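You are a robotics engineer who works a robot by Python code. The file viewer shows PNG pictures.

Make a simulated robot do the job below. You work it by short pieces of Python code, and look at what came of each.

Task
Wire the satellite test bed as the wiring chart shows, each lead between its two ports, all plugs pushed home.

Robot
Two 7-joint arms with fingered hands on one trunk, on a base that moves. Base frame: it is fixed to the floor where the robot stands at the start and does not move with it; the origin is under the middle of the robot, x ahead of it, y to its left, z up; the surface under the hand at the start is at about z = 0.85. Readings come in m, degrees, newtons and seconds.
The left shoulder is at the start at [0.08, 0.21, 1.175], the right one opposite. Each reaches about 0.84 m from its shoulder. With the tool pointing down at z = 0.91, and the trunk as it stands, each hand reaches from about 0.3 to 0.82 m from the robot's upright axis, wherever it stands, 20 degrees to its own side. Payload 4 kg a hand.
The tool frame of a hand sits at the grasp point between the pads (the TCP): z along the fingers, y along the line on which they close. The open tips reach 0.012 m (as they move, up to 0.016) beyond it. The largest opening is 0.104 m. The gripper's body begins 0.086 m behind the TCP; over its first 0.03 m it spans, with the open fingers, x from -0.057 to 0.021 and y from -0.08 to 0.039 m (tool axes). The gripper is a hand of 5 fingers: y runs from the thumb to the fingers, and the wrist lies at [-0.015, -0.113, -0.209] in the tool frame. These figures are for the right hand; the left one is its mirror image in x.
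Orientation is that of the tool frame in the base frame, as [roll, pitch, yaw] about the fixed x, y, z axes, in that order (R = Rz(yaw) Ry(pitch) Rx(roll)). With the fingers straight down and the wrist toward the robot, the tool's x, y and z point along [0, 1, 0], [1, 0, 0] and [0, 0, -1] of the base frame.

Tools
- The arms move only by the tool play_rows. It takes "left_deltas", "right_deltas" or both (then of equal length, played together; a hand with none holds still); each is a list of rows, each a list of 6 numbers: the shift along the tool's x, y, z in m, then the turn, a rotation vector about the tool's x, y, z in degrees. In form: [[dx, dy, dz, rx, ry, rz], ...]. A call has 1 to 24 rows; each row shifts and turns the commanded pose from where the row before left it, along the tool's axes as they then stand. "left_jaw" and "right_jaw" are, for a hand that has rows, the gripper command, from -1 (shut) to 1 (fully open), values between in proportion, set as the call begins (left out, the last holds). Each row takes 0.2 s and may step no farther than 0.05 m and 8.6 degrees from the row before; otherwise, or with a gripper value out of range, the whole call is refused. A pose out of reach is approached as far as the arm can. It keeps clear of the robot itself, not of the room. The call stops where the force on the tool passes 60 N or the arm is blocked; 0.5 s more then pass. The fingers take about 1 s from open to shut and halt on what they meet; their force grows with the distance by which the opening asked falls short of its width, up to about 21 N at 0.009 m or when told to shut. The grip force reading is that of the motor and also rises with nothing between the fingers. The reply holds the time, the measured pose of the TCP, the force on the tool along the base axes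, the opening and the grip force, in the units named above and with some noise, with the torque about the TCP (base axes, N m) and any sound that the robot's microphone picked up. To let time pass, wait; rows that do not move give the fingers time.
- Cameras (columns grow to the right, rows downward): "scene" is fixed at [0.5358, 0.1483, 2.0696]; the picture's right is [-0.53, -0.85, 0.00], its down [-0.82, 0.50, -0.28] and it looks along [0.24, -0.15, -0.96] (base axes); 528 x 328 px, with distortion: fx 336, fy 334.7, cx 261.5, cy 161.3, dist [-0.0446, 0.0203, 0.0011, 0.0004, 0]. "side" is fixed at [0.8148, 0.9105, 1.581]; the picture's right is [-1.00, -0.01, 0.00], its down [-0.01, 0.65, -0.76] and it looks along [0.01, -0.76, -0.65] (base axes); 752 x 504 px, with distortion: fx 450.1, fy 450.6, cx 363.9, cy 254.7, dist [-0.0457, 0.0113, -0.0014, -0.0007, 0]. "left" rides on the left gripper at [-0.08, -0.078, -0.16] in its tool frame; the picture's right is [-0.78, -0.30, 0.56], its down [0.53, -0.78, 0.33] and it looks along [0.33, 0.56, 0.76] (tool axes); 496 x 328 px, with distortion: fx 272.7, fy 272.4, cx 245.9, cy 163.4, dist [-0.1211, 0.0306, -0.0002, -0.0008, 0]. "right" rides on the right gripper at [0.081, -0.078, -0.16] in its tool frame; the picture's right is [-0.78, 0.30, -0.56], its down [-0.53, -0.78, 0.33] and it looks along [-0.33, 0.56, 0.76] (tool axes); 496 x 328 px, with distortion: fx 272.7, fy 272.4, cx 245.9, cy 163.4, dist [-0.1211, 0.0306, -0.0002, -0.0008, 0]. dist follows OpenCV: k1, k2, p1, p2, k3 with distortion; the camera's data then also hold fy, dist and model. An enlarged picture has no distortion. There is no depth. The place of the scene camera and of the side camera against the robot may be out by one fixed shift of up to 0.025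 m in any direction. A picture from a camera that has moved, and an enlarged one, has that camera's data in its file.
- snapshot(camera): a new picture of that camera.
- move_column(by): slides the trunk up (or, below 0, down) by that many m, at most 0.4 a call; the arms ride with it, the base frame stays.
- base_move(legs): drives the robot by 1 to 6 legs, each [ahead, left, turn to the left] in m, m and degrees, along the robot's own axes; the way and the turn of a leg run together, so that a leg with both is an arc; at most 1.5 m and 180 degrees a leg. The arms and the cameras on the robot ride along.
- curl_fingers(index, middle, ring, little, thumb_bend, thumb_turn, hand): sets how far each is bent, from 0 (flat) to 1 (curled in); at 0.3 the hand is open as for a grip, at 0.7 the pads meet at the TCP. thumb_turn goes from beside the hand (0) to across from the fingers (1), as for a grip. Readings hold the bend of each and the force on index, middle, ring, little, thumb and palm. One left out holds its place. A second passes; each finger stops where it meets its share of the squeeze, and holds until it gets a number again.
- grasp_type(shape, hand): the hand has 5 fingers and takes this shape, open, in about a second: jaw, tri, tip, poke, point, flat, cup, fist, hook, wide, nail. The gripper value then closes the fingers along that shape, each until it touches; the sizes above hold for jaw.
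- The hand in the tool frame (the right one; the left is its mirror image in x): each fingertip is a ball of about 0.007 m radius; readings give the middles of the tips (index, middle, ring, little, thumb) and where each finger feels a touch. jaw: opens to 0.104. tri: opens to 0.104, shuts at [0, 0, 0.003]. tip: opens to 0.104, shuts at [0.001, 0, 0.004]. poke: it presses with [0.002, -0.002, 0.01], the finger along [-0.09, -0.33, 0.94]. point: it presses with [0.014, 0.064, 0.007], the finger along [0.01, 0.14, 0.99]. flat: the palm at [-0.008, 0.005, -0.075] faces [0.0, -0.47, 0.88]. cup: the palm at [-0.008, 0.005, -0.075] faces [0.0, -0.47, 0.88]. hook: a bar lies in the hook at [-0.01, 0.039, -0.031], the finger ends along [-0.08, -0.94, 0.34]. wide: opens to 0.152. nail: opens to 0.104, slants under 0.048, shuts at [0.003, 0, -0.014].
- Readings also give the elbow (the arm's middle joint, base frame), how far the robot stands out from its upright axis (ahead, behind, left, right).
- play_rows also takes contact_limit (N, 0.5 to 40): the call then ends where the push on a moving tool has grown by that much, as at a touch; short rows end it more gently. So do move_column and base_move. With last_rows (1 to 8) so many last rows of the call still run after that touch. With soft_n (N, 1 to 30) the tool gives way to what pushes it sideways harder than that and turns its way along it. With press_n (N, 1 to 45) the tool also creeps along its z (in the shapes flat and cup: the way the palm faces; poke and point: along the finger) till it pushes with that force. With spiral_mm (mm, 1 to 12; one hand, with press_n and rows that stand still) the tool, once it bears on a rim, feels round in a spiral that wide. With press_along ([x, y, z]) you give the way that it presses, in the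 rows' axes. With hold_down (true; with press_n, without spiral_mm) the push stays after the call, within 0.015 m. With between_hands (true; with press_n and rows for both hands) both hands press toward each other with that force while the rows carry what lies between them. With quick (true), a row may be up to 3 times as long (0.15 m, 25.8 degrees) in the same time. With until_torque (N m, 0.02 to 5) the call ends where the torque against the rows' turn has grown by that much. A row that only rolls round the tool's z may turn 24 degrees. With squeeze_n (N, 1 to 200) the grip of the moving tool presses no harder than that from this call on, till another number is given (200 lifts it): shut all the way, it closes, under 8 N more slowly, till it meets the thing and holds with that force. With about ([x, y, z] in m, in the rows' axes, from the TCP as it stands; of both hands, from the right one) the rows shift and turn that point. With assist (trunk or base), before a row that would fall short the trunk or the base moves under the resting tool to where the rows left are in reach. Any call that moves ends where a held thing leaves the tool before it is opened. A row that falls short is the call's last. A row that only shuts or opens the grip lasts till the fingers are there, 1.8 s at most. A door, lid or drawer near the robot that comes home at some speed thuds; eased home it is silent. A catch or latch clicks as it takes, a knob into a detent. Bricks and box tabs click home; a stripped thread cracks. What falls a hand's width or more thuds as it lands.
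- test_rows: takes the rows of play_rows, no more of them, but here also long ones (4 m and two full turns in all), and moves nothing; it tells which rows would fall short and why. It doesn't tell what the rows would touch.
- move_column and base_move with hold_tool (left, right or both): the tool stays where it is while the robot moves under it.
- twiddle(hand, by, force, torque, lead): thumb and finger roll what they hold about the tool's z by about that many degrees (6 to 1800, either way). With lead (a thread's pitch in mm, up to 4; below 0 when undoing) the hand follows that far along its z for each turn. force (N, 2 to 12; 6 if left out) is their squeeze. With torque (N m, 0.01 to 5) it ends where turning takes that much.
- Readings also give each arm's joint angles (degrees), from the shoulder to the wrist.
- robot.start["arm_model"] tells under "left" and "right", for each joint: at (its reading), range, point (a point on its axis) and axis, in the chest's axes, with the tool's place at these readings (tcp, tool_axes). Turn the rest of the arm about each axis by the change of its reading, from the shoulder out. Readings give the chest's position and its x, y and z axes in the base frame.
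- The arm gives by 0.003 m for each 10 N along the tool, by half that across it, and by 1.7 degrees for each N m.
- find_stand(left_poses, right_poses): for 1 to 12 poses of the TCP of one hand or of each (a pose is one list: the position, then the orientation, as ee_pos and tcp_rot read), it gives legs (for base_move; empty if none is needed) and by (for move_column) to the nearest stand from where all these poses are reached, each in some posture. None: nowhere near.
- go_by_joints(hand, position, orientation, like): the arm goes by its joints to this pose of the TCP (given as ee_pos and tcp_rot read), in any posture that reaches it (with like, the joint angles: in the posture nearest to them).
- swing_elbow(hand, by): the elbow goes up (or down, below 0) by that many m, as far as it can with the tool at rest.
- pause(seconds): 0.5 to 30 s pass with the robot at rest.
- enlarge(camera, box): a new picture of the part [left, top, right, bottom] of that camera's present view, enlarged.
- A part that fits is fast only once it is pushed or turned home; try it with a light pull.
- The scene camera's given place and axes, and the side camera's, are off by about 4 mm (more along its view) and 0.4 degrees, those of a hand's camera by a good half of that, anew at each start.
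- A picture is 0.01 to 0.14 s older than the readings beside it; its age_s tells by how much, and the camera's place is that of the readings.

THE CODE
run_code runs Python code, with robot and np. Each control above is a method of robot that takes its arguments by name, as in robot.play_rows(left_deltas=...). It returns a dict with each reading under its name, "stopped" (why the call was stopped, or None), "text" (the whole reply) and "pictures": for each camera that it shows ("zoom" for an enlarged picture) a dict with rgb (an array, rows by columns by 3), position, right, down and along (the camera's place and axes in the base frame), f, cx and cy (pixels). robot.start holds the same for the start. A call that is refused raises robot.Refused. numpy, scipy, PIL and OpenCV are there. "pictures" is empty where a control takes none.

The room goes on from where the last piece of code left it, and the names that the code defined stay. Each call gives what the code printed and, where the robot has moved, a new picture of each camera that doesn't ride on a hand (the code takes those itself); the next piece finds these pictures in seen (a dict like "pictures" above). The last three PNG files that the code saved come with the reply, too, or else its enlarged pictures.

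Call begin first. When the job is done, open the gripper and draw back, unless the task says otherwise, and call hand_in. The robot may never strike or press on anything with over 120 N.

Request:
begin()

```text
The code runs in /workdir/runs/start0.
clock: 0.0
left_ee_pos: [0.5682, 0.1677, 1.1904]
left_tcp_rot: [-179.8, -0.1, 90.0]
left_force: [0.1, 1.0, -1.3]
left_ft_torque: [-0.01, 0.04, -0.02]
left_opening: 0.1037
left_finger_force: 0.0
left_shape: jaw
left_bend: [0.3, 0.3, 0.3, 0.3, 0.3, 0.97]
left_finger forces: [0.1, 0.1, 0.0, 0.0, 0.0, 0.0]
left_fingertips: [[-0.0062, 0.0578, 0.003], [0.0109, 0.0586, 0.0045], [0.0282, 0.0594, -0.0004], [0.0436, 0.0567, -0.019], [-0.0002, -0.0581, 0.0024]]
left_joint angles: [-25.6, 87.3, 29.4, 79.6, -42.1, -115.5, -22.1]
left_elbow: [0.3487, 0.0722, 1.142]
right_ee_pos: [0.4554, -0.2571, 1.127]
right_tcp_rot: [-179.8, -0.1, 90.0]
right_force: [0.9, 0.4, 0.2]
right_ft_torque: [-0.02, 0.03, 0.01]
right_opening: 0.1035
right_finger_force: 0.1
right_shape: jaw
right_bend: [0.3, 0.3, 0.3, 0.3, 0.3, 0.97]
right_finger forces: [0.0, 0.0, 0.0, 0.1, 0.1, 0.0]
right_fingertips: [[0.0062, 0.0578, 0.0038], [-0.0112, 0.0591, 0.0038], [-0.0275, 0.0589, 0.0002], [-0.0425, 0.0575, -0.0186], [-0.0001, -0.0593, 0.0024]]
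right_joint angles: [50.3, 79.4, -38.7, 110.0, 63.5, -115.4, 36.0]
right_elbow: [0.2583, -0.4422, 1.105]
trunk travel left (down, up): [-0.55, 0.29]
robot x, y, heading: [0.0026, -0.0027, -0.0]
stands out: [0.644, 0.27, 0.295, 0.521]
chest position: [0.0035, -0.0012, 1.1746]
chest axes: [[1.0, 0.0, -0.0029], [0.0, 1.0, 0.001], [0.0029, -0.001, 1.0]]
at 0 s; pictures: scene, side
```

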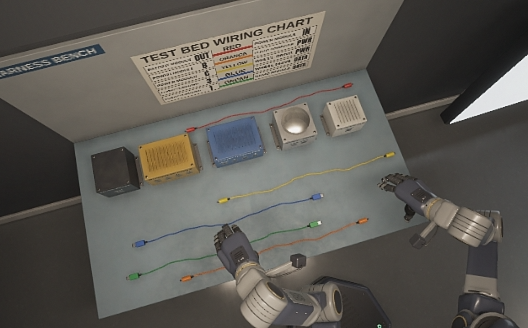

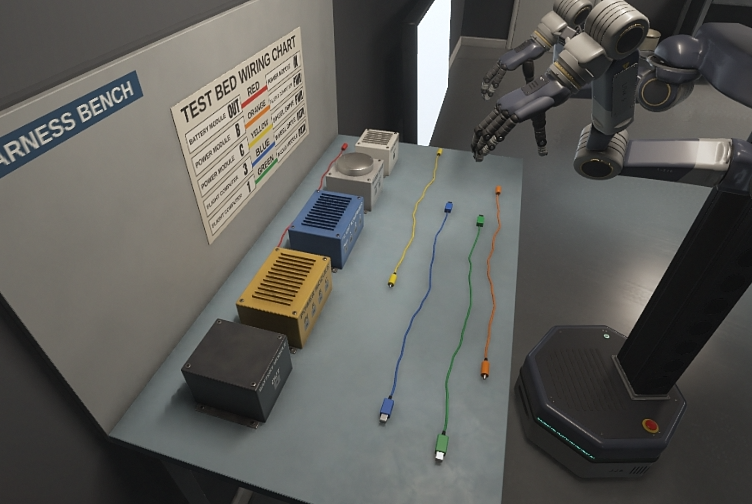

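```python
import numpy as np, cv2
from PIL import Image
print(robot.start.keys())
print(robot.start['arm_model'])
for k,v in robot.start['pictures'].items():
    print(k,{a:b for a,b in v.items() if a!='rgb'})
r=robot.enlarge(camera='scene',box=[120,5,340,115])
Image.fromarray(r['pictures']['zoom']['rgb']).save('a.png')
print(r['pictures']['zoom']['rgb'].shape)
r=robot.enlarge(camera='side',box=[160,20,320,250])
Image.fromarray(r['pictures']['zoom']['rgb']).save('b.png')
r=robot.snapshot(camera='left')
Image.fromarray(r['pictures']['left']['rgb']).save('c.png')
print(r.keys())
```

```text
dict_keys(['stopped', 'text', 'clock', 'left_ee_pos', 'left_tcp_rot', 'left_force', 'left_ft_torque', 'left_opening', 'left_finger_force', 'left_shape', 'left_bend', 'left_finger forces', 'left_fingertips', 'left_joint angles', 'left_elbow', 'right_ee_pos', 'right_tcp_rot', 'right_force', 'right_ft_torque', 'right_opening', 'right_finger_force', 'right_shape', 'right_bend', 'right_finger forces', 'right_fingertips', 'right_joint angles', 'right_elbow', 'trunk travel left (down, up)', 'robot x, y, heading', 'stands out', 'chest position', 'chest axes', 'pictures', 'arm_model'])
{'left': {'at': [-25.64, 87.29, 29.36, 79.64, -42.13, -115.5, -22.11], 'range': [[-107.0, 107.0], [-66.0, 124.0], [-147.0, 147.0], [2.0, 147.0], [-164.0, 164.0], [-115.0, 115.0], [-172.0, 172.0]], 'point': [[0.0764, 0.2112, 0.0701], [0.0766, 0.2111, 0.0001], [0.1577, 0.1722, -0.0039], [0.3419, 0.073, -0.0306], [0.3639, 0.1157, 0.0549], [0.4465, 0.1851, 0.228], [0.4889, 0.1851, 0.1723]], 'axis': [[-0.0029, 0.001, 1.0], [-0.4327, -0.9016, -0.0004], [-0.9007, 0.4322, 0.0443], [-0.3576, -0.7953, 0.4895], [-0.4048, -0.3404, -0.8487], [0.2993, -0.9263, 0.2288], [-0.6055, 0.0009, 0.7958]], 'slides': [False, False, False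, False, False, False, False], 'tcp': [0.5609, 0.1699, 0.0193], 'tool_axes': [[0.0002, 1.0, -0.0009], [1.0, -0.0002, 0.0046], [0.0046, -0.0009, -1.0]]}, 'right': {'at': [50.28, 79.38, -38.73, 109.98, 63.47, -115.42, 35.98], 'range': [[-107.0, 107.0], [-66.0, 124.0], [-147.0, 147.0], [2.0, 147.0], [-164.0, 164.0], [-115.0, 115.0], [-172.0, 172.0]], 'point': [[0.0764, -0.2088, 0.0705], [0.0766, -0.2089, 0.0005], [0.1332, -0.2769, -0.0158], [0.2538, -0.4415, -0.0693], [0.2689, -0.3783, 0.0041], [0.3346, -0.27, 0.164], [0.377, -0.2701, 0.1083]], 'axis': [[0.0029, -0.001, -1.0], [-0.7692, -0.639, -0.0016], [0.6286, -0.7562, -0.1817], [-0.5281, -0.5866, 0.614], [0.3217, 0.531, 0.7839], [0.4672, -0.8092, 0.3563], [0.6057, -0.0007, -0.7957]], 'slides': [False, False, False, False, False, False, False], 'tcp': [0.4491, -0.2552, -0.0447], 'tool_axes': [[0.0004, 1.0, -0.0006], [1.0, -0.0004, 0.0048], [0.0048, -0.0006, -1.0]]}}
scene {'position': array([0.5358, 0.1483, 2.0696]), 'right': array([-0.5264, -0.8502,  0.    ]), 'down': array([-0.8155,  0.5049, -0.2831]), 'along': array([ 0.2407, -0.149 , -0.9591]), 'f': 336.0, 'cx': 261.5, 'cy': 161.3, 'fy': 334.7, 'dist': array([-0.0446,  0.0203,  0.0011,  0.0004,  0.    ]), 'model': 'radial', 'age_s': 0.086}
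right {'position': array([ 0.3779, -0.1761,  1.2879]), 'right': array([ 0.2963, -0.7762,  0.5566]), 'down': array([-0.7769, -0.5349, -0.3324]), 'along': array([ 0.5557, -0.3339, -0.7614]), 'f': 272.7, 'cx': 245.9, 'cy': 163.4, 'fy': 272.4, 'dist': array([-0.1211,  0.0306, -0.0002, -0.0008,  0.    ]), 'model': 'radial', 'age_s': 0.015}
left {'position': array([0.4904, 0.0863, 1.3502]), 'right': array([-0.2969, -0.7756, -0.557 ]), 'down': array([-0.7771,  0.5353, -0.331 ]), 'along': array([ 0.5549,  0.3345, -0.7617]), 'f': 272.7, 'cx': 245.9, 'cy': 163.4, 'fy': 272.4, 'dist': array([-0.1211,  0.0306, -0.0002, -0.0008,  0.    ]), 'model': 'radial', 'age_s': 0.015}
side {'position': array([0.8148, 0.9105, 1.581 ]), 'right': array([-0.9999, -0.0119,  0.    ]), 'down': array([-0.0077,  0.65  , -0.7599]), 'along': array([ 0.009 , -0.7598, -0.65  ]), 'f': 450.1, 'cx': 363.9, 'cy': 254.7, 'fy': 450.6, 'dist': array([-0.0457,  0.0113, -0.0014, -0.0007,  0.    ]), 'model': 'radial', 'age_s': 0.108}
(328, 528, 3)
dict_keys(['stopped', 'text', 'taken', 'pictures'])
at 0 s; pictures: a.png, b.png, c.png
```

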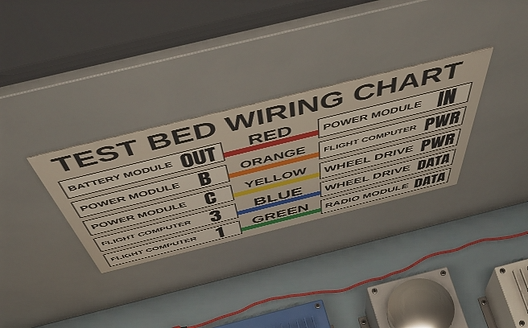

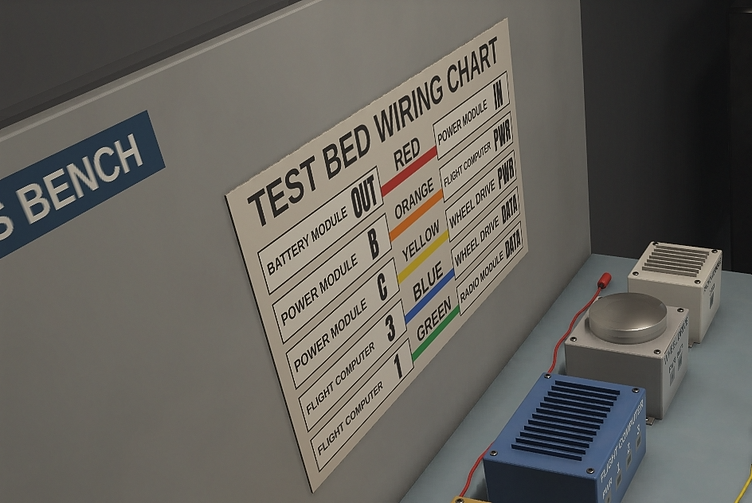

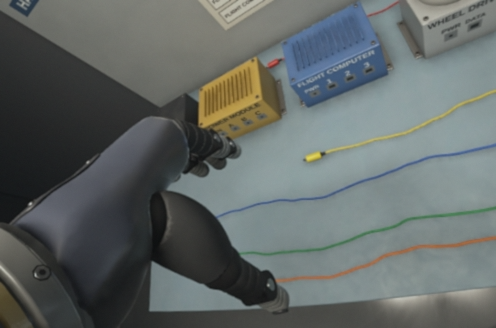

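```python
from scipy.spatial.transform import Rotation as Rot
def save(p,name): Image.fromarray(p['rgb']).save(name)
def zoom(cam,box,name=None):
    p=robot.enlarge(camera=cam,box=[int(b) for b in box])['pictures']['zoom']
    if name: save(p,name)
    return p
def snap(cam,name=None):
    p=robot.snapshot(camera=cam)['pictures'][cam]
    if name: save(p,name)
    return p
def Kof(p):
    return np.array([[p['f'],0,p['cx']],[0,p.get('fy',p['f']),p['cy']],[0,0,1.]]), np.array(p.get('dist',np.zeros(5)),float)
def ray(p,uv):
    K,d=Kof(p)
    x=cv2.undistortPointsIter(np.array([[uv]],float),K,d,None,None,(3,50,1e-9))[0,0]
    v=x[0]*np.array(p['right'])+x[1]*np.array(p['down'])+np.array(p['along'])
    return np.array(p['position'],float),v/np.linalg.norm(v)
def onz(p,uv,z):
    o,v=ray(p,uv); return o+v*(z-o[2])/v[2]
def onx(p,uv,x):
    o,v=ray(p,uv); return o+v*(x-o[0])/v[0]
def proj(p,P):
    P=np.atleast_2d(P)-np.array(p['position'])
    c=np.stack([P@p['right'],P@p['down'],P@p['along']],1)
    K,d=Kof(p)
    return cv2.projectPoints(c,np.zeros(3),np.zeros(3),K,d)[0][:,0]
def tri(obs):
    A=np.zeros((3,3));b=np.zeros(3);rs=[]
    for p,uv in obs:
        o,v=ray(p,uv);M=np.eye(3)-np.outer(v,v);A+=M;b+=M@o;rs.append((o,M))
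    X=np.linalg.solve(A,b)
    return X,[round(float(np.linalg.norm(M@(X-o))),4) for o,M in rs]
np.set_printoptions(precision=4,suppress=True)
z1=zoom('left',[180,0,400,146],'a.png')
z2=zoom('side',[360,340,510,480],'b.png')
z3=snap('right','c.png')
print({k:v for k,v in z1.items() if k!='rgb'})
S0=robot.start['pictures']
for n,a,b in [('blueL',(138,243),(386,408)),('greenL',(132,276),(441,446)),('orangeL',(186,279),(485,369)),('yelL',(223,200),(393,279)),('blueR',(316,196),(449,206)),('greenR',(315,223),(481,219)),('orR',(362,221),(498,190)),('yelR',(390,155),(440,152)),('redR',(347,86),(344,147))]:
    print(n,tri([(S0['scene'],a),(S0['side'],b)]))
```

```text
{'position': array([0.4904, 0.0863, 1.3502]), 'right': array([-0.2969, -0.7756, -0.557 ]), 'down': array([-0.7771,  0.5353, -0.331 ]), 'along': array([ 0.5549,  0.3345, -0.7617]), 'f': 553.2, 'cx': 148.4, 'cy': 359.7, 'age_s': 0.015}
blueL (array([0.7948, 0.4887, 0.876 ]), [0.0143, 0.0143])
greenL (array([0.7071, 0.5564, 0.8758]), [0.0144, 0.0144])
orangeL (array([0.6047, 0.4043, 0.8716]), [0.0127, 0.0127])
yelL (array([0.7708, 0.1604, 0.873 ]), [0.0145, 0.0145])
blueR (array([ 0.6061, -0.1297,  0.8769]), [0.0156, 0.0156])
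greenR (array([ 0.5281, -0.0722,  0.8746]), [0.016, 0.016])
orR (array([ 0.4478, -0.2191,  0.8723]), [0.0136, 0.0136])
yelR (array([ 0.59  , -0.4577,  0.8697]), [0.0141, 0.0141])
redR (array([ 0.9115, -0.4918,  0.8695]), [0.0134, 0.0134])
at 0 s; pictures: a.png, b.png, c.png
```

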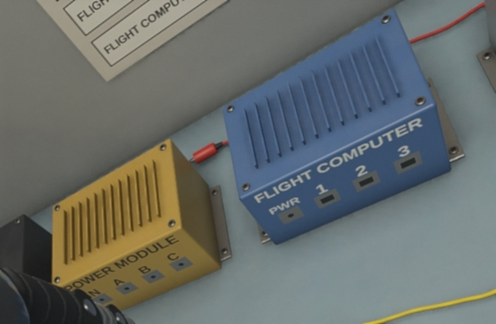

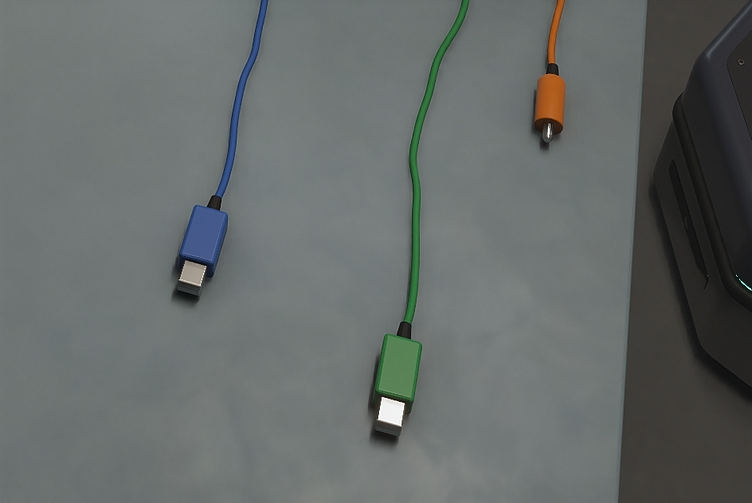

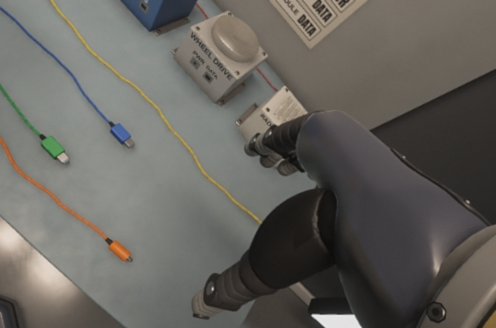

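```python
import time,datetime
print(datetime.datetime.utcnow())
ST=dict(robot.start)
def upd(r):
    global ST
    ST.update({k:v for k,v in r.items() if k!='pictures'})
    return r
for sh in ['tri','tip','nail']:
    r=upd(robot.grasp_type(shape=sh,hand='right'))
    print(sh,'open',r['right_fingertips'],r['right_bend'],r['right_opening'])
    for j in [-0.5,-0.75,-1]:
        r=upd(robot.play_rows(right_deltas=[[0]*6],right_jaw=j))
        print(sh,j,r['right_fingertips'],r['right_bend'],r['right_opening'])
    zoom('right',[130,90,400,328],sh+'.png')
print(r['text'])
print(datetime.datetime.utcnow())
```

```text
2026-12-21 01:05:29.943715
tri open [[0.0094, 0.0587, 0.0034], [-0.0086, 0.0596, 0.0039], [-0.0253, -0.0081, -0.0508], [-0.0372, -0.0088, -0.0549], [-0.0001, -0.0593, 0.0024]] [0.31, 0.3, 0.92, 0.92, 0.3, 0.97] 0.1022
tri -0.5 [[0.0082, 0.02, 0.0038], [-0.0088, 0.02, 0.004], [-0.0255, -0.0071, -0.0549], [-0.036, -0.0084, -0.0623], [-0.0002, -0.0198, 0.0038]] [0.6, 0.6, 0.95, 0.96, 0.6, 1.0] 0.0256
tri -0.75 [[0.0094, 0.0125, 0.0045], [-0.0094, 0.0132, 0.004], [-0.0255, -0.0071, -0.0549], [-0.036, -0.0084, -0.0623], [-0.0004, -0.0138, 0.0027]] [0.66, 0.66, 0.95, 0.96, 0.65, 1.0] 0.0127
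tri -1 [[0.0089, 0.003, 0.0037], [-0.009, 0.0022, 0.0029], [-0.0248, -0.0068, -0.0568], [-0.0351, -0.008, -0.0631], [-0.0005, -0.0051, 0.002]] [0.7, 0.71, 0.96, 0.97, 0.71, 1.0] 0.0
tip open [[0.0018, 0.0551, 0.0028], [-0.0088, -0.0049, -0.0461], [-0.0251, -0.0068, -0.0559], [-0.0351, -0.008, -0.0631], [0.0002, -0.0526, 0.0049]] [0.32, 0.92, 0.96, 0.97, 0.33, 0.97] 0.0942
tip -0.5 [[0.0004, 0.0188, 0.0039], [-0.0091, -0.0043, -0.0466], [-0.0253, -0.0071, -0.0548], [-0.0363, -0.0074, -0.0625], [0.0001, -0.0194, 0.0032]] [0.6, 0.93, 0.95, 0.96, 0.62, 1.0] 0.0225
tip -0.75 [[0.0015, 0.0051, 0.0005], [-0.009, -0.0037, -0.0493], [-0.0245, -0.0064, -0.0577], [-0.036, -0.0076, -0.0639], [0.0004, -0.0078, 0.0001]] [0.71, 0.95, 0.97, 0.97, 0.65, 1.0] 0.0142
tip -1 [[0.0023, 0.0045, 0.0045], [-0.0088, -0.0037, -0.0483], [-0.0248, -0.0077, -0.0564], [-0.0372, -0.0083, -0.0619], [-0.0004, -0.0061, 0.003]] [0.69, 0.94, 0.95, 0.96, 0.7, 1.0] 0.0
nail open [[-0.0003, 0.0532, 0.0038], [-0.0087, -0.0042, -0.0473], [-0.0248, -0.0077, -0.0564], [-0.0361, -0.0077, -0.0621], [0.0003, -0.0533, 0.0032]] [0.33, 0.93, 0.95, 0.97, 0.32, 0.98] 0.0959
nail -0.5 [[0.0019, 0.0181, -0.0133], [-0.0087, -0.0042, -0.0473], [-0.0248, -0.0077, -0.0564], [-0.0361, -0.0077, -0.0621], [0.003, -0.0209, -0.0145]] [0.71, 0.93, 0.95, 0.96, 0.5, 1.0] 0.0263
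nail -0.75 [[0.0048, 0.0118, -0.0156], [-0.0086, -0.0049, -0.0488], [-0.0248, -0.0077, -0.0564], [-0.0372, -0.0082, -0.062], [0.0027, -0.0128, -0.016]] [0.74, 0.93, 0.96, 0.97, 0.5, 1.0] 0.0131
nail -1 [[0.0038, 0.003, -0.0144], [-0.0093, -0.0041, -0.0489], [-0.0248, -0.0077, -0.0564], [-0.0363, -0.0077, -0.063], [0.0023, -0.0074, -0.0153]] [0.76, 0.94, 0.96, 0.97, 0.51, 1.0] 0.0
clock: 15.9
left_ee_pos: [0.5678, 0.1676, 1.1899]
left_tcp_rot: [-179.8, -0.1, 90.0]
left_force: [0.0, 0.0, -1.0]
left_mean force: [-0.13, -0.03, -0.11]
left_ft_torque: [0.01, -0.03, -0.02]
left_opening: 0.1037
left_finger_force: 0.0
left_shape: jaw
left_bend: [0.3, 0.3, 0.3, 0.3, 0.3, 0.97]
left_finger forces: [0.0, 0.1, 0.0, 0.0, 0.1, 0.0]
left_fingertips: [[-0.0062, 0.0578, 0.003], [0.0109, 0.0586, 0.0045], [0.0282, 0.0594, -0.0004], [0.0436, 0.0567, -0.019], [-0.0002, -0.0581, 0.0024]]
left_joint angles: [-25.7, 87.2, 29.3, 79.7, -42.2, -115.6, -22.1]
left_elbow: [0.3487, 0.0722, 1.142]
right_ee_pos: [0.4546, -0.2555, 1.1281]
right_tcp_rot: [-179.8, -0.1, 90.0]
right_force: [0.2, 0.0, -0.2]
right_mean force: [0.06, 0.4, -0.08]
right_ft_torque: [0.01, 0.02, 0.02]
right_opening: 0.0
right_finger_force: 20.5
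right_shape: nail
right_bend: [0.76, 0.94, 0.96, 0.97, 0.51, 1.0]
right_finger forces: [0.0, 0.0, 0.0, 0.0, 0.0, 0.0]
right_fingertips: [[0.0038, 0.003, -0.0144], [-0.0093, -0.0041, -0.0489], [-0.0248, -0.0077, -0.0564], [-0.0363, -0.0077, -0.063], [0.0023, -0.0074, -0.0153]]
right_joint angles: [50.1, 79.5, -38.6, 110.2, 63.6, -115.7, 36.3]
right_elbow: [0.2577, -0.4429, 1.1047]
right joints allow a turn about the tool's z of: [30.0, -110.0]
trunk travel left (down, up): [-0.55, 0.29]
robot x, y, heading: [0.0026, -0.0027, -0.0]
stands out: [0.644, 0.27, 0.295, 0.52]
chest position: [0.0035, -0.0012, 1.1746]
chest axes: [[1.0, 0.0, -0.0029], [0.0, 1.0, 0.001], [0.0029, -0.001, 1.0]]
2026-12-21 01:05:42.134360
at 16 s; pictures: scene, side, tri.png, tip.png, nail.png
```

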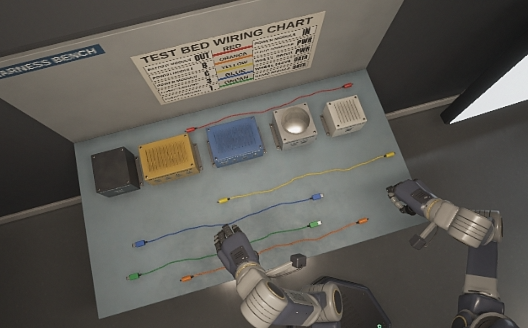

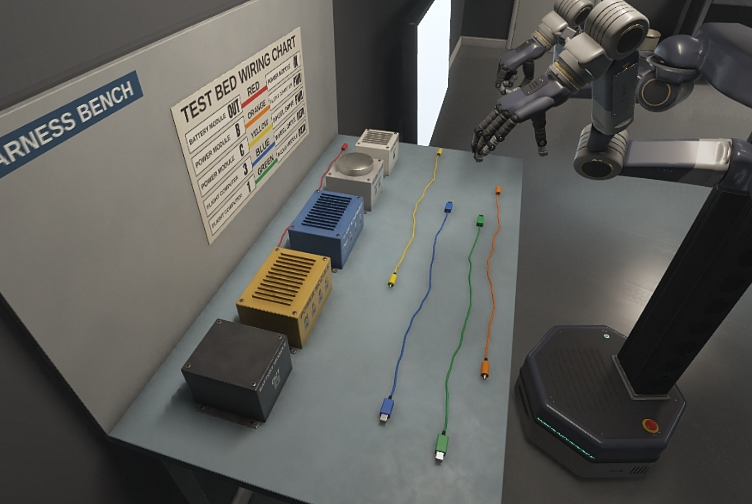

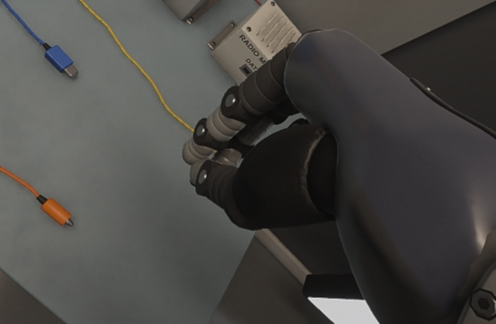

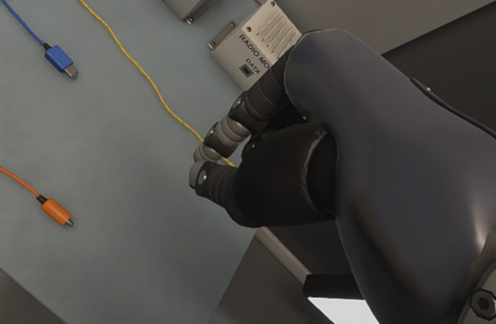

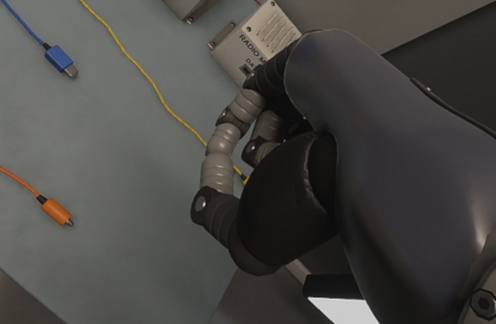

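```python
def RM(rpy): return Rot.from_euler('xyz',rpy,degrees=True).as_matrix()
def rpy(R): return Rot.from_matrix(R).as_euler('xyz',degrees=True)
def pose(h): return np.array(ST[h+'_ee_pos'],float),RM(ST[h+'_tcp_rot'])
def mkrows(p0,R0,p1,R1,step=0.03,ang=6.0,n=None):
    rv=Rot.from_matrix(R0.T@R1).as_rotvec()
    if n is None: n=int(max(1,np.ceil(np.linalg.norm(p1-p0)/step),np.ceil(np.degrees(np.linalg.norm(rv))/ang)))
    rows=[];R=R0.copy();dR=Rot.from_rotvec(rv/n).as_matrix()
    for i in range(n):
        rows.append(list(map(float,R.T@((p1-p0)/n)))+list(map(float,np.degrees(rv/n))))
        R=R@dR
    return rows
def play(h,rows,jaw=None,**kw):
    a={h+'_deltas':rows}
    if jaw is not None: a[h+'_jaw']=jaw
    r=upd(robot.play_rows(**a,**kw))
    if r['stopped']: print('STOPPED:',r['stopped'])
    return r
def goto(h,p1,R1=None,step=0.03,ang=6.0,check=True,**kw):
    p0,R0=pose(h)
    if R1 is None: R1=R0
    p1=np.array(p1,float)
    rows=mkrows(p0,R0,p1,R1,step,ang)
    for i in range(0,len(rows),24):
        r=play(h,rows[i:i+24],**kw)
        if r['stopped']: break
    p,R=pose(h)
    e=np.linalg.norm(p-p1);ea=np.degrees(Rot.from_matrix(R.T@R1).magnitude())
    if check and (e>0.003 or ea>1.5): print('goto err',p-p1,ea)
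    return r
def test(h,p1,R1):
    p0,R0=pose(h)
    r=robot.test_rows(**{h+'_deltas':mkrows(p0,R0,np.array(p1,float),R1,n=12)})
    return r['text']
upd(robot.grasp_type(shape='tip',hand='left'))
upd(robot.grasp_type(shape='tip',hand='right'))
play('left',[[0]*6],jaw=-0.5);play('right',[[0]*6],jaw=-0.5)
R0=RM([180,0,90])
print(test('left',[0.6,0.35,1.1],R0))
print(test('right',[0.55,-0.3,1.05],R0))
A={}
A['L1']=snap('left','a.png')
A['L1z']=zoom('left',[180,30,330,150])
A['L1z2']=zoom('left',[270,0,420,110])
A['L1z3']=zoom('left',[380,0,496,80])
r=goto('left',[0.6,0.35,1.1],R0)
A['L2']=snap('left','b.png')
print(r['text'])
```

```text
every row is in reach
left fingertips at the last pose, as now bent (base frame): [[0.62, 0.351, 1.096], [0.596, 0.36, 1.147], [0.593, 0.376, 1.155], [0.592, 0.388, 1.162], [0.579, 0.351, 1.097]]
every row is in reach
right fingertips at the last pose, as now bent (base frame): [[0.57, -0.301, 1.046], [0.546, -0.309, 1.097], [0.543, -0.326, 1.105], [0.542, -0.337, 1.112], [0.529, -0.301, 1.047]]
goto err [0.0007 0.0002 0.0033] 0.2998835205649732
clock: 25.3
left_ee_pos: [0.6007, 0.3502, 1.1033]
left_tcp_rot: [179.8, 0.2, 89.9]
left_force: [-0.1, -0.5, -0.4]
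left_ft_torque: [0.03, 0.0, -0.01]
left_opening: 0.0254
left_finger_force: 0.1
left_shape: tip
left_bend: [0.6, 0.93, 0.95, 0.96, 0.61, 1.0]
left_finger forces: [0.0, 0.1, 0.0, 0.0, 0.1, 0.0]
left_fingertips: [[0.0, 0.0204, 0.0048], [0.0085, -0.0042, -0.0461], [0.0243, -0.0071, -0.0553], [0.0369, -0.0079, -0.0622], [0.0001, -0.0214, 0.0026]]
left_joint angles: [-10.1, 87.2, 54.9, 74.6, -44.1, -100.0, -47.3]
left_elbow: [0.3726, 0.1413, 1.147]
right_ee_pos: [0.454, -0.2559, 1.1281]
right_tcp_rot: [-179.8, -0.1, 90.0]
right_force: [0.8, -0.2, -0.1]
right_ft_torque: [0.01, 0.0, -0.02]
right_opening: 0.0235
right_finger_force: 0.0
right_shape: tip
right_bend: [0.59, 0.93, 0.95, 0.96, 0.61, 1.0]
right_finger forces: [0.0, 0.0, 0.1, 0.1, 0.0, 0.0]
right_fingertips: [[0.0003, 0.0202, 0.0034], [-0.0079, -0.0041, -0.0466], [-0.0256, -0.0074, -0.0545], [-0.0356, -0.0073, -0.0619], [0.0007, -0.0209, 0.0023]]
right_joint angles: [50.4, 80.1, -38.7, 109.9, 64.2, -115.5, 36.5]
right_elbow: [0.2561, -0.4445, 1.1087]
left joints allow a turn about the tool's z of: [80.0, -120.0]
trunk travel left (down, up): [-0.55, 0.29]
robot x, y, heading: [0.0026, -0.0027, -0.0]
stands out: [0.645, 0.27, 0.415, 0.522]
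chest position: [0.003, -0.0017, 1.1719]
chest axes: [[1.0, 0.0, -0.0029], [0.0, 1.0, 0.0009], [0.0029, -0.0009, 1.0]]
at 25 s; pictures: scene, side, a.png, b.png
```

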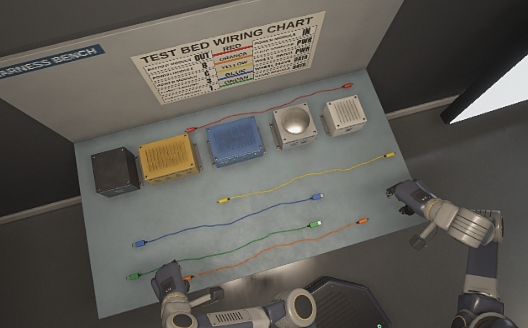

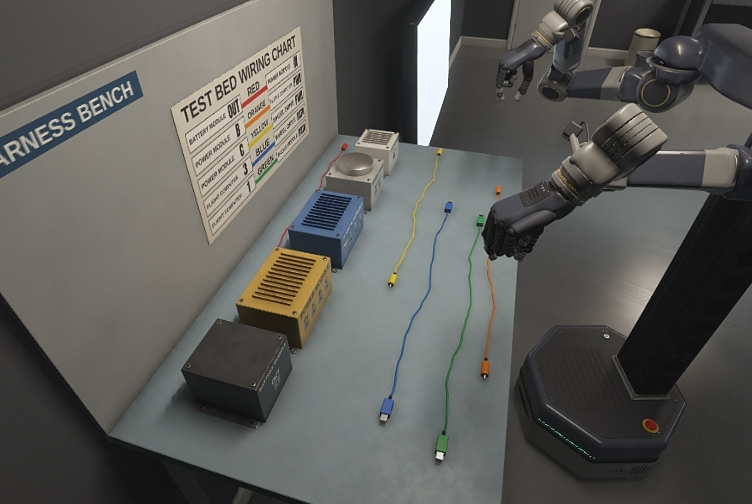

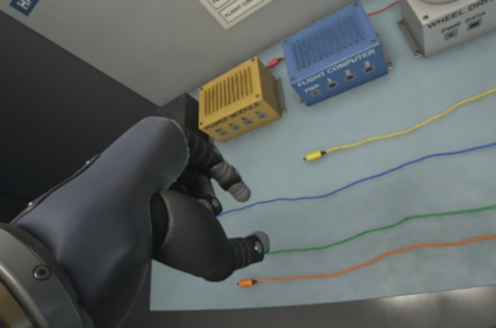

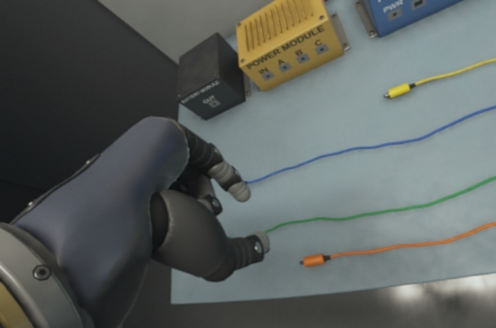

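```python
A['L2z']=zoom('left',[235,0,355,90],'a.png')
A['L2z2']=zoom('left',[165,25,265,125],'b.png')
save(A['L1z'],'c.png')
```

```text
at 25 s; pictures: a.png, b.png, c.png
```

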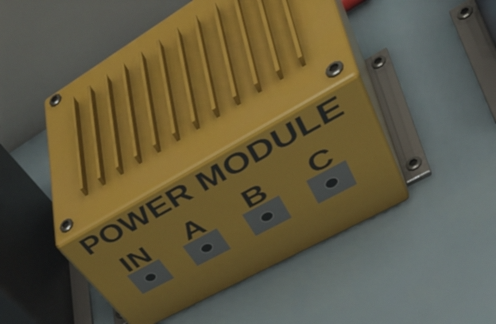

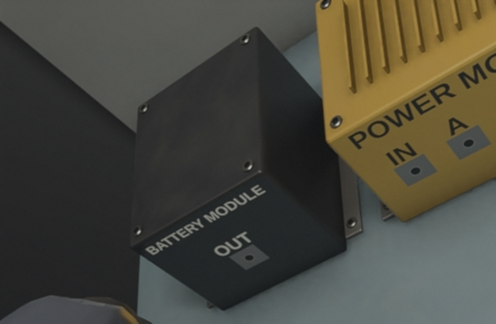

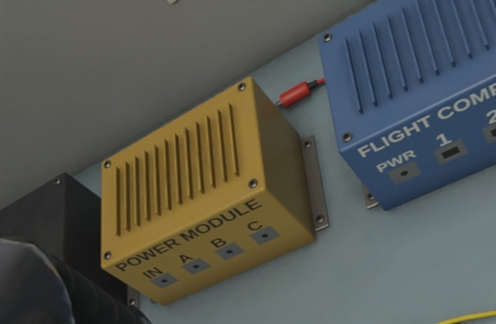

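```python
for n,a,b in [('IN',(150.5,277.5),(162.5,281)),('A',(206.5,247.5),(195,266)),('B',(267,216.5),(229,251)),('C',(331.5,183.5),(264.5,235.5)),('screwFR',(335,69),(253.5,184)),('screwFL',(66.5,226),(107,256)),('screwBL',(55.5,101),(107,164)),('flF',(414,163),(320,218)),('flB',(379,62),(308,144)),('botR',(409,199),(316,241))]:
    print(n,tri([(A['L2z'],a),(A['L1z'],b)]))
save(A['L1z2'],'a.png');save(A['L1z3'],'b.png')
A['R1']=snap('right')
A['R1z']=zoom('right',[165,10,325,160],'c.png')
```

```text
IN (array([0.9404, 0.3183, 0.891 ]), [0.0002, 0.0002])
A (array([0.9326, 0.2819, 0.8887]), [0.0, 0.0])
B (array([0.923 , 0.2453, 0.8874]), [0.0, 0.0])
C (array([0.9126, 0.209 , 0.8868]), [0.0, 0.0])
screwFR (array([0.9144, 0.1836, 0.9436]), [0.0005, 0.0005])
screwFL (array([0.9571, 0.3373, 0.9451]), [0.0005, 0.0005])
screwBL (array([1.065 , 0.3074, 0.9437]), [0.0001, 0.0001])
flF (array([0.9219, 0.1641, 0.8508]), [0.0002, 0.0002])
flB (array([1.008 , 0.1392, 0.8509]), [0.0003, 0.0003])
botR (array([0.9046, 0.1779, 0.8481]), [0.0001, 0.0001])
at 25 s; pictures: a.png, b.png, c.png
```

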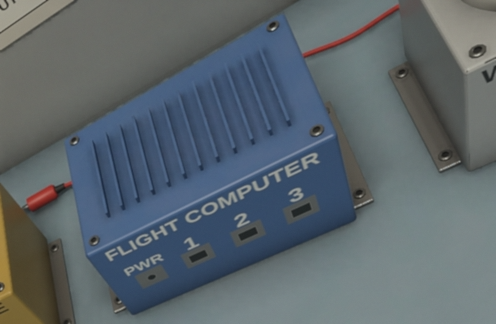

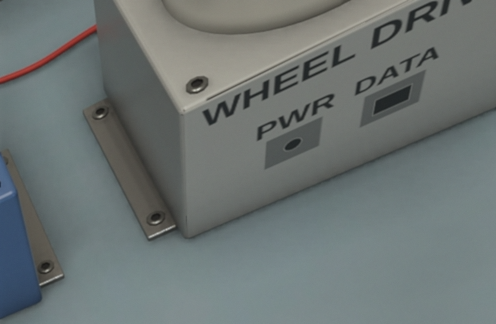

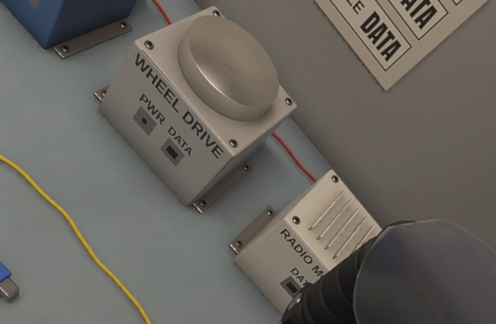

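```python
AM=robot.start['arm_model']
def fk_chest(h,q):
    m=AM[h];T=np.eye(4);pts=[]
    for i in range(7):
        a=np.array(m['axis'][i]);a=a/np.linalg.norm(a);p=np.array(m['point'][i])
        pts.append(T[:3,:3]@p+T[:3,3])
        R=Rot.from_rotvec(a*np.radians(q[i]-m['at'][i])).as_matrix()
        Ti=np.eye(4);Ti[:3,:3]=R;Ti[:3,3]=p-R@p
        T=T@Ti
    return T[:3,:3]@np.array(m['tcp'])+T[:3,3],T[:3,:3]@np.array(m['tool_axes']).T,np.array(pts)
def chest(): return np.array(ST['chest position']),np.array(ST['chest axes']).T
for h in ['left','right']:
    p,R,pts=fk_chest(h,ST[h+'_joint angles']);c,C=chest()
    print(C@p+c,rpy(C@R),ST[h+'_ee_pos'],C@pts[3]+c,ST[h+'_elbow'])
TH=np.radians(-15.5)
N=np.array([np.cos(TH),np.sin(TH),0]);L=np.array([-np.sin(TH),np.cos(TH),0]);Z=np.array([0,0,1.])
BM=np.stack([N,L,Z],1)
def tob(p): return BM.T@np.array(p)
def fromb(b): return BM@np.array(b,float)
sc=robot.start['pictures']['scene'];sd=robot.start['pictures']['side']
print('scene')
for n,uv,z in [('corner FL',(100,318),.85),('corner BL',(75,143),.85),('corner BR',(366,68),.85),('corner FR',(428,220),.85),('blueL',(138,243),.857),('greenL',(132,276),.857),('orL',(186,279),.857),('yelL',(223,200),.857),('blueR',(316,196),.857),('greenR',(315,223),.857),('orR',(362,221),.857),('yelR',(390,155),.857),('redR',(347,86),.857),('redL',(191,130),.857)]:
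    print(n,tob(onz(sc,uv,z)))
print('hand')
for n,p,uv in [('yelL',A['L2'],(399,91)),('orL',A['L2'],(314,261)),('cornerFL',A['L2'],(171,304)),('redL',A['L1z'],(294,95)),('blueR',A['R1'],(120,133)),('greenR',A['R1'],(53,147)),('orR',A['R1'],(119,250))]:
    print(n,tob(onz(p,uv,.857)))
for P in [[0.9404,0.3183,0.891],[0.9126,0.209,0.8868],[1.065,0.3074,0.9437]]: print(tob(P))
print(tob(tri([(A['L1z3'],(293,145)),(A['R1z'],(144,121))])[0]),tri([(A['L1z3'],(293,145)),(A['R1z'],(144,121))])[1])
print(tob(tri([(A['L1z3'],(392,100)),(A['R1z'],(173,151))])[0]))
zoom('side',[365,385,415,435],'a.png')
zoom('side',[460,345,510,395],'b.png')
zoom('scene',[170,70,370,150],'c.png')
```

```text
[0.5956 0.3504 1.1034] [179.6739   0.1977  89.9684] [0.6007, 0.3502, 1.1033] [0.3712 0.1409 1.1458] [0.3726, 0.1413, 1.147]
[ 0.4507 -0.2562  1.1284] [179.9094  -0.035   89.9304] [0.454, -0.2559, 1.1281] [ 0.2567 -0.4442  1.1051] [0.2561, -0.4445, 1.1087]
scene
corner FL [0.4444 0.863  0.85  ]
corner BL [1.098  0.8622 0.85  ]
corner BR [ 1.0908 -0.3456  0.85  ]
corner FR [ 0.4389 -0.3329  0.85  ]
blueL [0.6526 0.6898 0.857 ]
greenL [0.5482 0.7307 0.857 ]
orL [0.4874 0.5528 0.857 ]
yelL [0.7179 0.3618 0.857 ]
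blueR [0.6371 0.0318 0.857 ]
greenR [0.5451 0.0669 0.857 ]
orR [ 0.504  -0.0976  0.857 ]
yelR [ 0.7076 -0.2907  0.857 ]
redR [ 1.0301 -0.2362  0.857 ]
redL [1.019  0.4129 0.857 ]
hand
yelL [0.6964 0.3552 0.857 ]
orL [0.4715 0.5446 0.857 ]
cornerFL [0.4275 0.8501 0.857 ]
redL [0.9969 0.4067 0.857 ]
blueR [0.6091 0.0305 0.857 ]
greenR [0.5177 0.0711 0.857 ]
orR [ 0.4788 -0.1016  0.857 ]
[0.8211 0.558  0.891 ]
[0.8236 0.4453 0.8868]
[0.9441 0.5808 0.9437]
[0.8155 0.0512 0.8902] [0.001, 0.001]
[0.8161 0.0131 0.8908]
at 25 s; pictures: a.png, b.png, c.png
```

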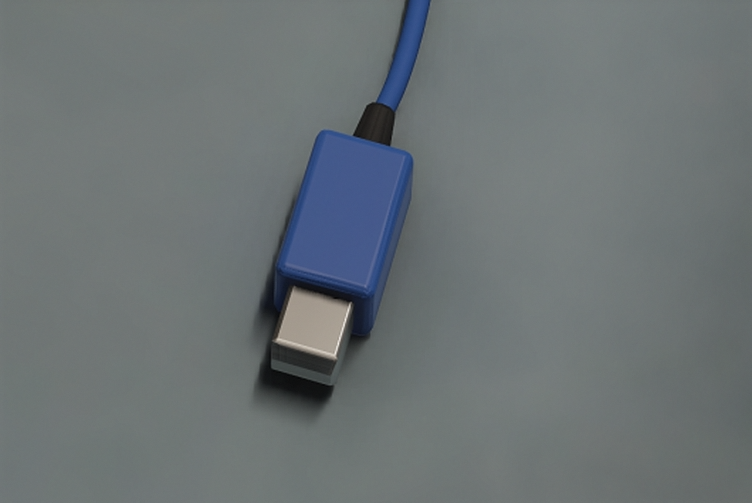

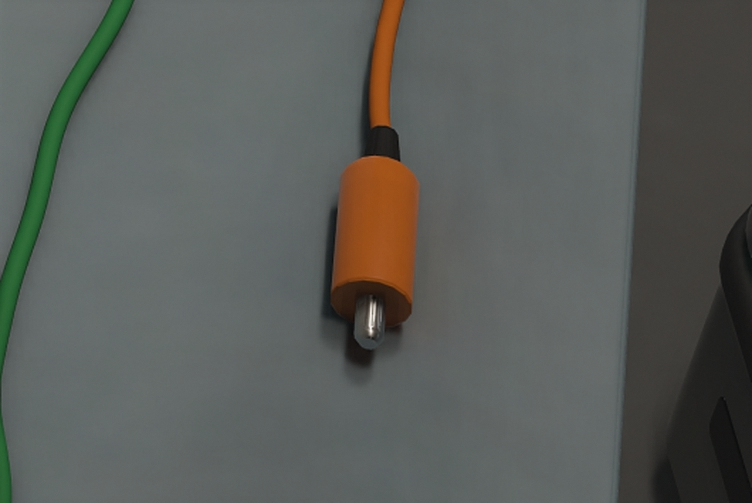

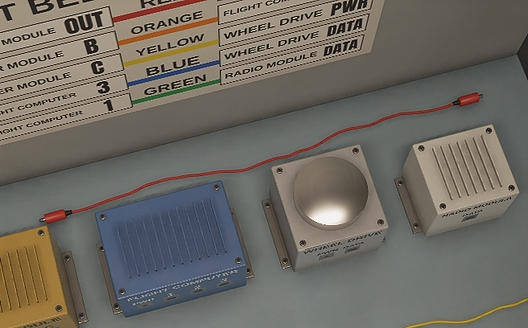

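```python
from scipy.optimize import least_squares
def graspR(h,d,tilt):
    # tool orientation that holds a plug pointing along horizontal d, fingers leaning forward by tilt
    d=np.array(d,float);d=d/np.linalg.norm(d);t=np.radians(tilt)
    up=Z-d*(d@Z);up/=np.linalg.norm(up)
    z=d*np.sin(t)-up*np.cos(t);x=(d*np.cos(t)+up*np.sin(t))*(1 if h=='right' else -1)
    return np.stack([x,np.cross(z,x),z],1)
def ik(h,p,R,c,C,q0=None,tries=3):
    rg=np.array(AM[h]['range']);mid=rg.mean(1);half=(rg[:,1]-rg[:,0])/2
    pc=C.T@(p-c);Rc=C.T@R
    def f(q):
        a,b,_=fk_chest(h,q)
        return np.r_[(a-pc)*100,Rot.from_matrix(Rc.T@b).as_rotvec()*30,0.15*((q-mid)/half)**3]
    if q0 is None: q0=np.array(AM[h]['at'])
    s=least_squares(f,np.clip(q0,rg[:,0]+1,rg[:,1]-1),bounds=(rg[:,0],rg[:,1]),max_nfev=60)
    return s.x,np.linalg.norm(s.fun[:6]),np.min(np.minimum(s.x-rg[:,0],rg[:,1]-s.x)),C@fk_chest(h,s.x)[2][3]+c
def stand(n,l,z,hd=0):
    return fromb([n,l,z]),Rot.from_euler('z',np.degrees(TH)+hd,degrees=True).as_matrix()
for zc in [1.175,1.3]:
  for dl in [-0.1,0.1,0.3]:
    c,C=stand(0.13,0.445+dl,zc)
    print('z',zc,'dl',dl)
    for nm,p,R in [('pick .7',[0.696,0.355,0.86],graspR('right',L,10)),('pick .47',[0.47,0.5,0.86],graspR('right',L,10)),('ins',[0.80,0.445,0.89],graspR('right',N,10))]:
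        q,e,m,el=ik('right',fromb(p),R,c,C)
        print('  ',nm,np.round(q),round(e,2),round(m),tob(el))
for n in [0.13,0.2,0.25,0.3]:
    c,C=stand(n,0.407+0.21,1.2)
    q,e,m,el=ik('right',fromb([0.997,0.407,0.86]),graspR('right',L,10),c,C)
    print(n,np.round(q),round(e,2),round(m),tob(el))
```

```text
z 1.175 dl -0.1
   pick .7 [ 17.  57. -75.  82.  28. -71.  64.] 0.0 44 [0.4401 0.0447 1.0096]
   pick .47 [-13.  70. -97.  98.  32. -93. 116.] 0.0 22 [0.4875 0.1787 1.0773]
   ins [-37.  82. -59.   2.  25. -92. 131.] 7.3 0 [0.4536 0.3004 1.1265]
z 1.175 dl 0.1
   pick .7 [ 50.  51. -74.  91.  39. -66.  34.] 0.0 49 [0.3392 0.1465 0.9836]
   pick .47 [  43.   53. -111.  130.   12.  -90.   91.] 0.0 17 [0.3729 0.155  1.0026]
   ins [-25.  76.  29.  13. -66. -92. 113.] 0.01 11 [0.4621 0.4682 1.088 ]
z 1.175 dl 0.3
   pick .7 [ 59.  47. -48.  74.  50. -71.  -8.] 0.0 44 [0.3025 0.3465 0.9628]
   pick .47 [ 25.  -9.   5. 132.  25. -93. -18.] 0.0 15 [0.1471 0.5659 0.8823]
   ins [-14.  64.  34.  41. -66. -85.  84.] 0.0 30 [0.4594 0.6087 1.0298]
z 1.3 dl -0.1
   pick .7 [  6.  33. -50.  68.   6. -57.  49.] 0.0 58 [0.3578 0.1053 1.0425]
   pick .47 [-20.  22. -60.  84. -16. -80.  85.] 0.0 35 [0.3095 0.1554 1.0187]
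   ins [-37.  72. -60.   2.  26. -81. 137.] 9.4 0 [0.4437 0.2903 1.1986]
z 1.3 dl 0.1
   pick .7 [ 34.  23. -41.  77.  20. -57.   8.] 0.0 58 [0.2875 0.2669 1.0193]
   pick .47 [  54.   44. -132.  112.   -6.  -70.   95.] 0.0 15 [0.3222 0.1517 1.0931]
   ins [-21.  70. -47.   2.   9. -79. 126.] 1.79 0 [0.4695 0.4232 1.1835]
z 1.3 dl 0.3
   pick .7 [ 46.  34. -26.  59.  39. -61. -27.] 0.0 54 [0.3067 0.4213 1.0413]
   pick .47 [ 41. -21.  -7. 114.  27. -68. -36.] 0.0 33 [0.1098 0.6168 1.0276]
   ins [ -0.  58.  -9.  22. -31. -77. 105.] 0.0 20 [0.4509 0.5349 1.1252]
0.13 [  4.  76. -36.   2.  50. -34.  -7.] 8.08 0 [0.4922 0.374  1.113 ]
0.2 [  5.  76. -32.   2.  47. -40.  -9.] 2.16 0 [0.5613 0.3713 1.1113]
0.25 [ 14.  66. -40.  26.  44. -49.   2.] 0.0 24 [0.5839 0.3317 1.065 ]
0.3 [ 26.  58. -53.  50.  44. -55.  14.] 0.0 48 [0.5933 0.2836 1.0334]
at 25 s; pictures: none, as the robot has not moved
```

```python
def base():
    x,y,hd=ST['robot x, y, heading'];b=tob([x,y,0]);return b[0],b[1],hd-np.degrees(TH)
def drive(n,l,hd=0,**kw):
    # straight move (no turn) to bench coords n,l ; then turn
    n0,l0,h0=base()
    a=np.radians(h0);d=np.array([n-n0,l-l0])
    legs=[]
    if np.linalg.norm(d)>0.004: legs.append([float(d[0]*np.cos(a)+d[1]*np.sin(a)),float(-d[0]*np.sin(a)+d[1]*np.cos(a)),0])
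    if abs(hd-h0)>0.7: legs.append([0,0,float(hd-h0)])
    if not legs: return
    r=upd(robot.base_move(legs=legs,**kw))
    if r['stopped']: print('BASE STOPPED',r['stopped'])
    print('base',np.round(base(),3))
    return r
upd(robot.move_column(by=0.08))
r=drive(-0.25,0.15,0)
print(r['text'])
snap('left','a.png');snap('right','b.png')
```

```text
base [-0.253  0.155 -0.4  ]
clock: 30.0
left_ee_pos: [0.4716, 0.3903, 1.1826]
left_tcp_rot: [179.9, 0.3, 74.0]
left_force: [-0.4, 0.0, 0.2]
left_ft_torque: [-0.04, 0.0, 0.01]
left_opening: 0.0254
left_finger_force: 0.1
left_shape: tip
left_bend: [0.6, 0.93, 0.95, 0.96, 0.61, 1.0]
left_finger forces: [0.1, 0.1, 0.0, 0.1, 0.0, 0.1]
left_fingertips: [[0.0, 0.0204, 0.0048], [0.0085, -0.0042, -0.0461], [0.0243, -0.0071, -0.0553], [0.0369, -0.0079, -0.0622], [0.0001, -0.0214, 0.0026]]
left_joint angles: [-10.5, 87.7, 55.7, 74.7, -45.0, -99.6, -47.7]
left_elbow: [0.1933, 0.2481, 1.2306]
right_ee_pos: [0.165, -0.1511, 1.2078]
right_tcp_rot: [-179.9, 0.0, 73.9]
right_force: [-0.4, -0.4, 0.3]
right_ft_torque: [0.0, 0.0, -0.02]
right_opening: 0.0235
right_finger_force: 0.0
right_shape: tip
right_bend: [0.59, 0.93, 0.95, 0.96, 0.6, 1.0]
right_finger forces: [0.0, 0.0, 0.0, 0.0, 0.1, 0.0]
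right_fingertips: [[0.0003, 0.0202, 0.0034], [-0.0079, -0.0041, -0.0466], [-0.0256, -0.0074, -0.0545], [-0.0356, -0.0073, -0.0619], [0.0007, -0.0209, 0.0023]]
right_joint angles: [50.4, 80.0, -38.7, 110.0, 64.3, -115.5, 36.6]
right_elbow: [-0.0767, -0.2785, 1.1865]
trunk travel left (down, up): [-0.629, 0.211]
robot x, y, heading: [-0.2026, 0.2171, -15.9]
stands out: [0.645, 0.27, 0.417, 0.52]
chest position: [-0.1982, 0.2182, 1.252]
chest axes: [[0.961, -0.2766, -0.0029], [0.2766, 0.961, -0.0004], [0.0029, -0.0004, 1.0]]
at 30 s; pictures: scene, side, a.png, b.png
```

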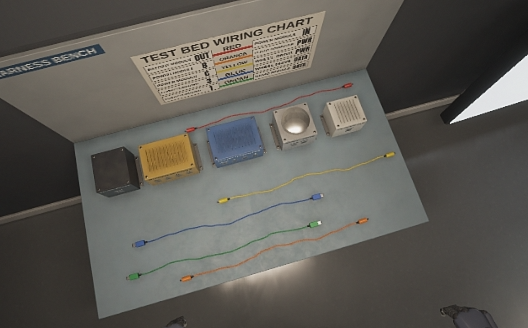

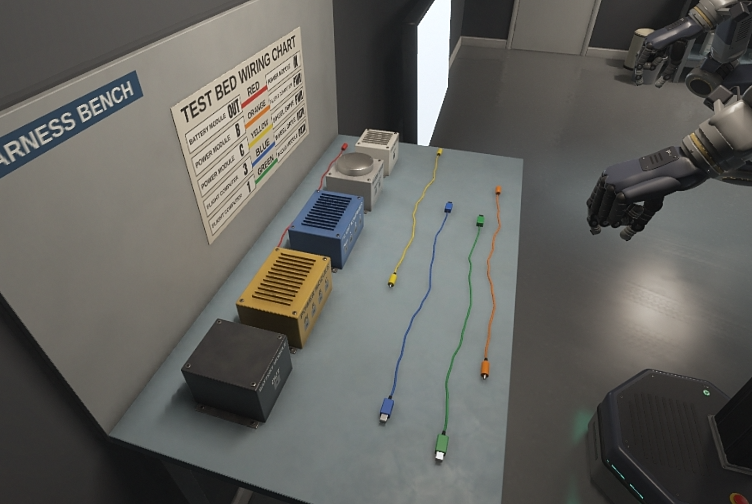

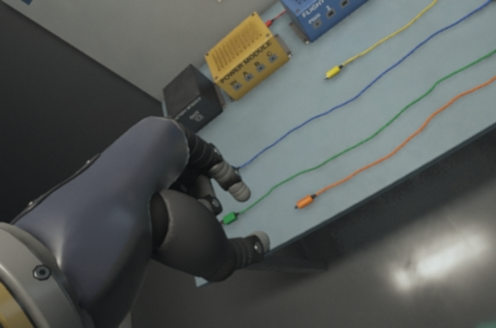

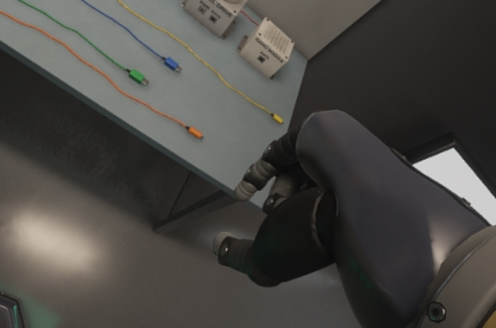

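```python
def bp(h): return tob(pose(h)[0])
def relpose(a,l,z):
    x,y,hd=ST['robot x, y, heading'];Rz=Rot.from_euler('z',hd,degrees=True).as_matrix()
    return np.array([x,y,0])+Rz@np.array([a,l,z])
def park(h,z=1.13,a=0.42,l=0.33):
    hd=ST['robot x, y, heading'][2];s=1 if h=='left' else -1
    p,R=pose(h)
    if p[2]<1.03: goto(h,[p[0],p[1],1.04],R)
    return goto(h,relpose(a,s*l,z),RM([180,0,90+hd])@Rot.from_euler('x',20,degrees=True).as_matrix().T if False else RM([180,0,90+hd]),step=0.04,ang=7)
park('left');park('right')
upd(robot.grasp_type(shape='tri',hand='right'))
play('right',[[0]*6],jaw=-0.69)
drive(0.2,0.45,0)
Rt=graspR('right',N,0)
print(test('right',fromb([0.66,0.25,1.03]),Rt))
r=goto('right',fromb([0.66,0.25,1.03]),Rt)
print(r['text'])
def zoomat(cam,P,w,name=None,p=None):
    if p is None: p=snap(cam)
    u,v=proj(p,P)[0];H,W=p['rgb'].shape[:2];hh=w*H/W
    u=np.clip(u,w/2,W-w/2);v=np.clip(v,hh/2,H-hh/2)
    return zoom(cam,[round(u-w/2),round(v-hh/2),round(u+w/2),round(v+hh/2)],name)
zoomat('side',pose('right')[0]+[0,0,0.04],160,'a.png')
snap('right','b.png')
```

```text
goto err [ 0.0014 -0.004  -0.0009] 0.30011623122816683
base [ 0.207  0.449 -1.1  ]
every row is in reach
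right fingertips at the last pose, as now bent (base frame): [[0.708, 0.047, 1.026], [0.69, 0.052, 1.026], [0.681, 0.078, 1.085], [0.67, 0.082, 1.092], [0.707, 0.08, 1.027]]
clock: 43.1
left_ee_pos: [0.814, 0.5694, 1.1307]
left_tcp_rot: [180.0, -0.1, 73.5]
left_force: [-0.1, -0.4, 0.1]
left_ft_torque: [0.0, -0.03, 0.01]
left_opening: 0.0252
left_finger_force: 0.0
left_shape: tip
left_bend: [0.6, 0.93, 0.95, 0.96, 0.61, 1.0]
left_finger forces: [0.0, 0.1, 0.1, 0.0, 0.0, 0.0]
left_fingertips: [[0.0, 0.0204, 0.0048], [0.0085, -0.0042, -0.0461], [0.0243, -0.0071, -0.0553], [0.0369, -0.0079, -0.0622], [0.0001, -0.0214, 0.0026]]
left_joint angles: [-29.5, 97.5, 73.2, 118.7, -67.0, -99.5, -84.7]
left_elbow: [0.6491, 0.3275, 1.2871]
right_ee_pos: [0.7042, 0.0633, 1.0319]
right_tcp_rot: [-179.6, -0.2, -15.8]
right_force: [0.4, -0.9, 0.2]
right_ft_torque: [-0.01, -0.03, -0.02]
right_opening: 0.016
right_finger_force: 0.1
right_shape: tri
right_bend: [0.64, 0.64, 0.95, 0.96, 0.64, 1.0]
right_finger forces: [0.1, 0.0, 0.1, 0.1, 0.0, 0.1]
right_fingertips: [[0.0087, 0.0149, 0.0033], [-0.0085, 0.0154, 0.0052], [-0.0252, -0.0071, -0.0548], [-0.0357, -0.0085, -0.0625], [-0.0002, -0.0161, 0.0026]]
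right_joint angles: [23.5, 105.3, -107.8, 93.0, 89.0, -105.2, 154.3]
right_elbow: [0.5448, -0.0467, 1.3403]
right joints allow a turn about the tool's z of: [30.0, -20.0]
trunk travel left (down, up): [-0.629, 0.211]
robot x, y, heading: [0.3189, 0.3772, -16.6]
stands out: [0.491, 0.27, 0.389, 0.413]
chest position: [0.3205, 0.3759, 1.2542]
chest axes: [[0.9577, -0.2878, -0.0029], [0.2878, 0.9577, 0.0004], [0.0026, -0.0012, 1.0]]
at 43 s; pictures: scene, side, a.png, b.png
```

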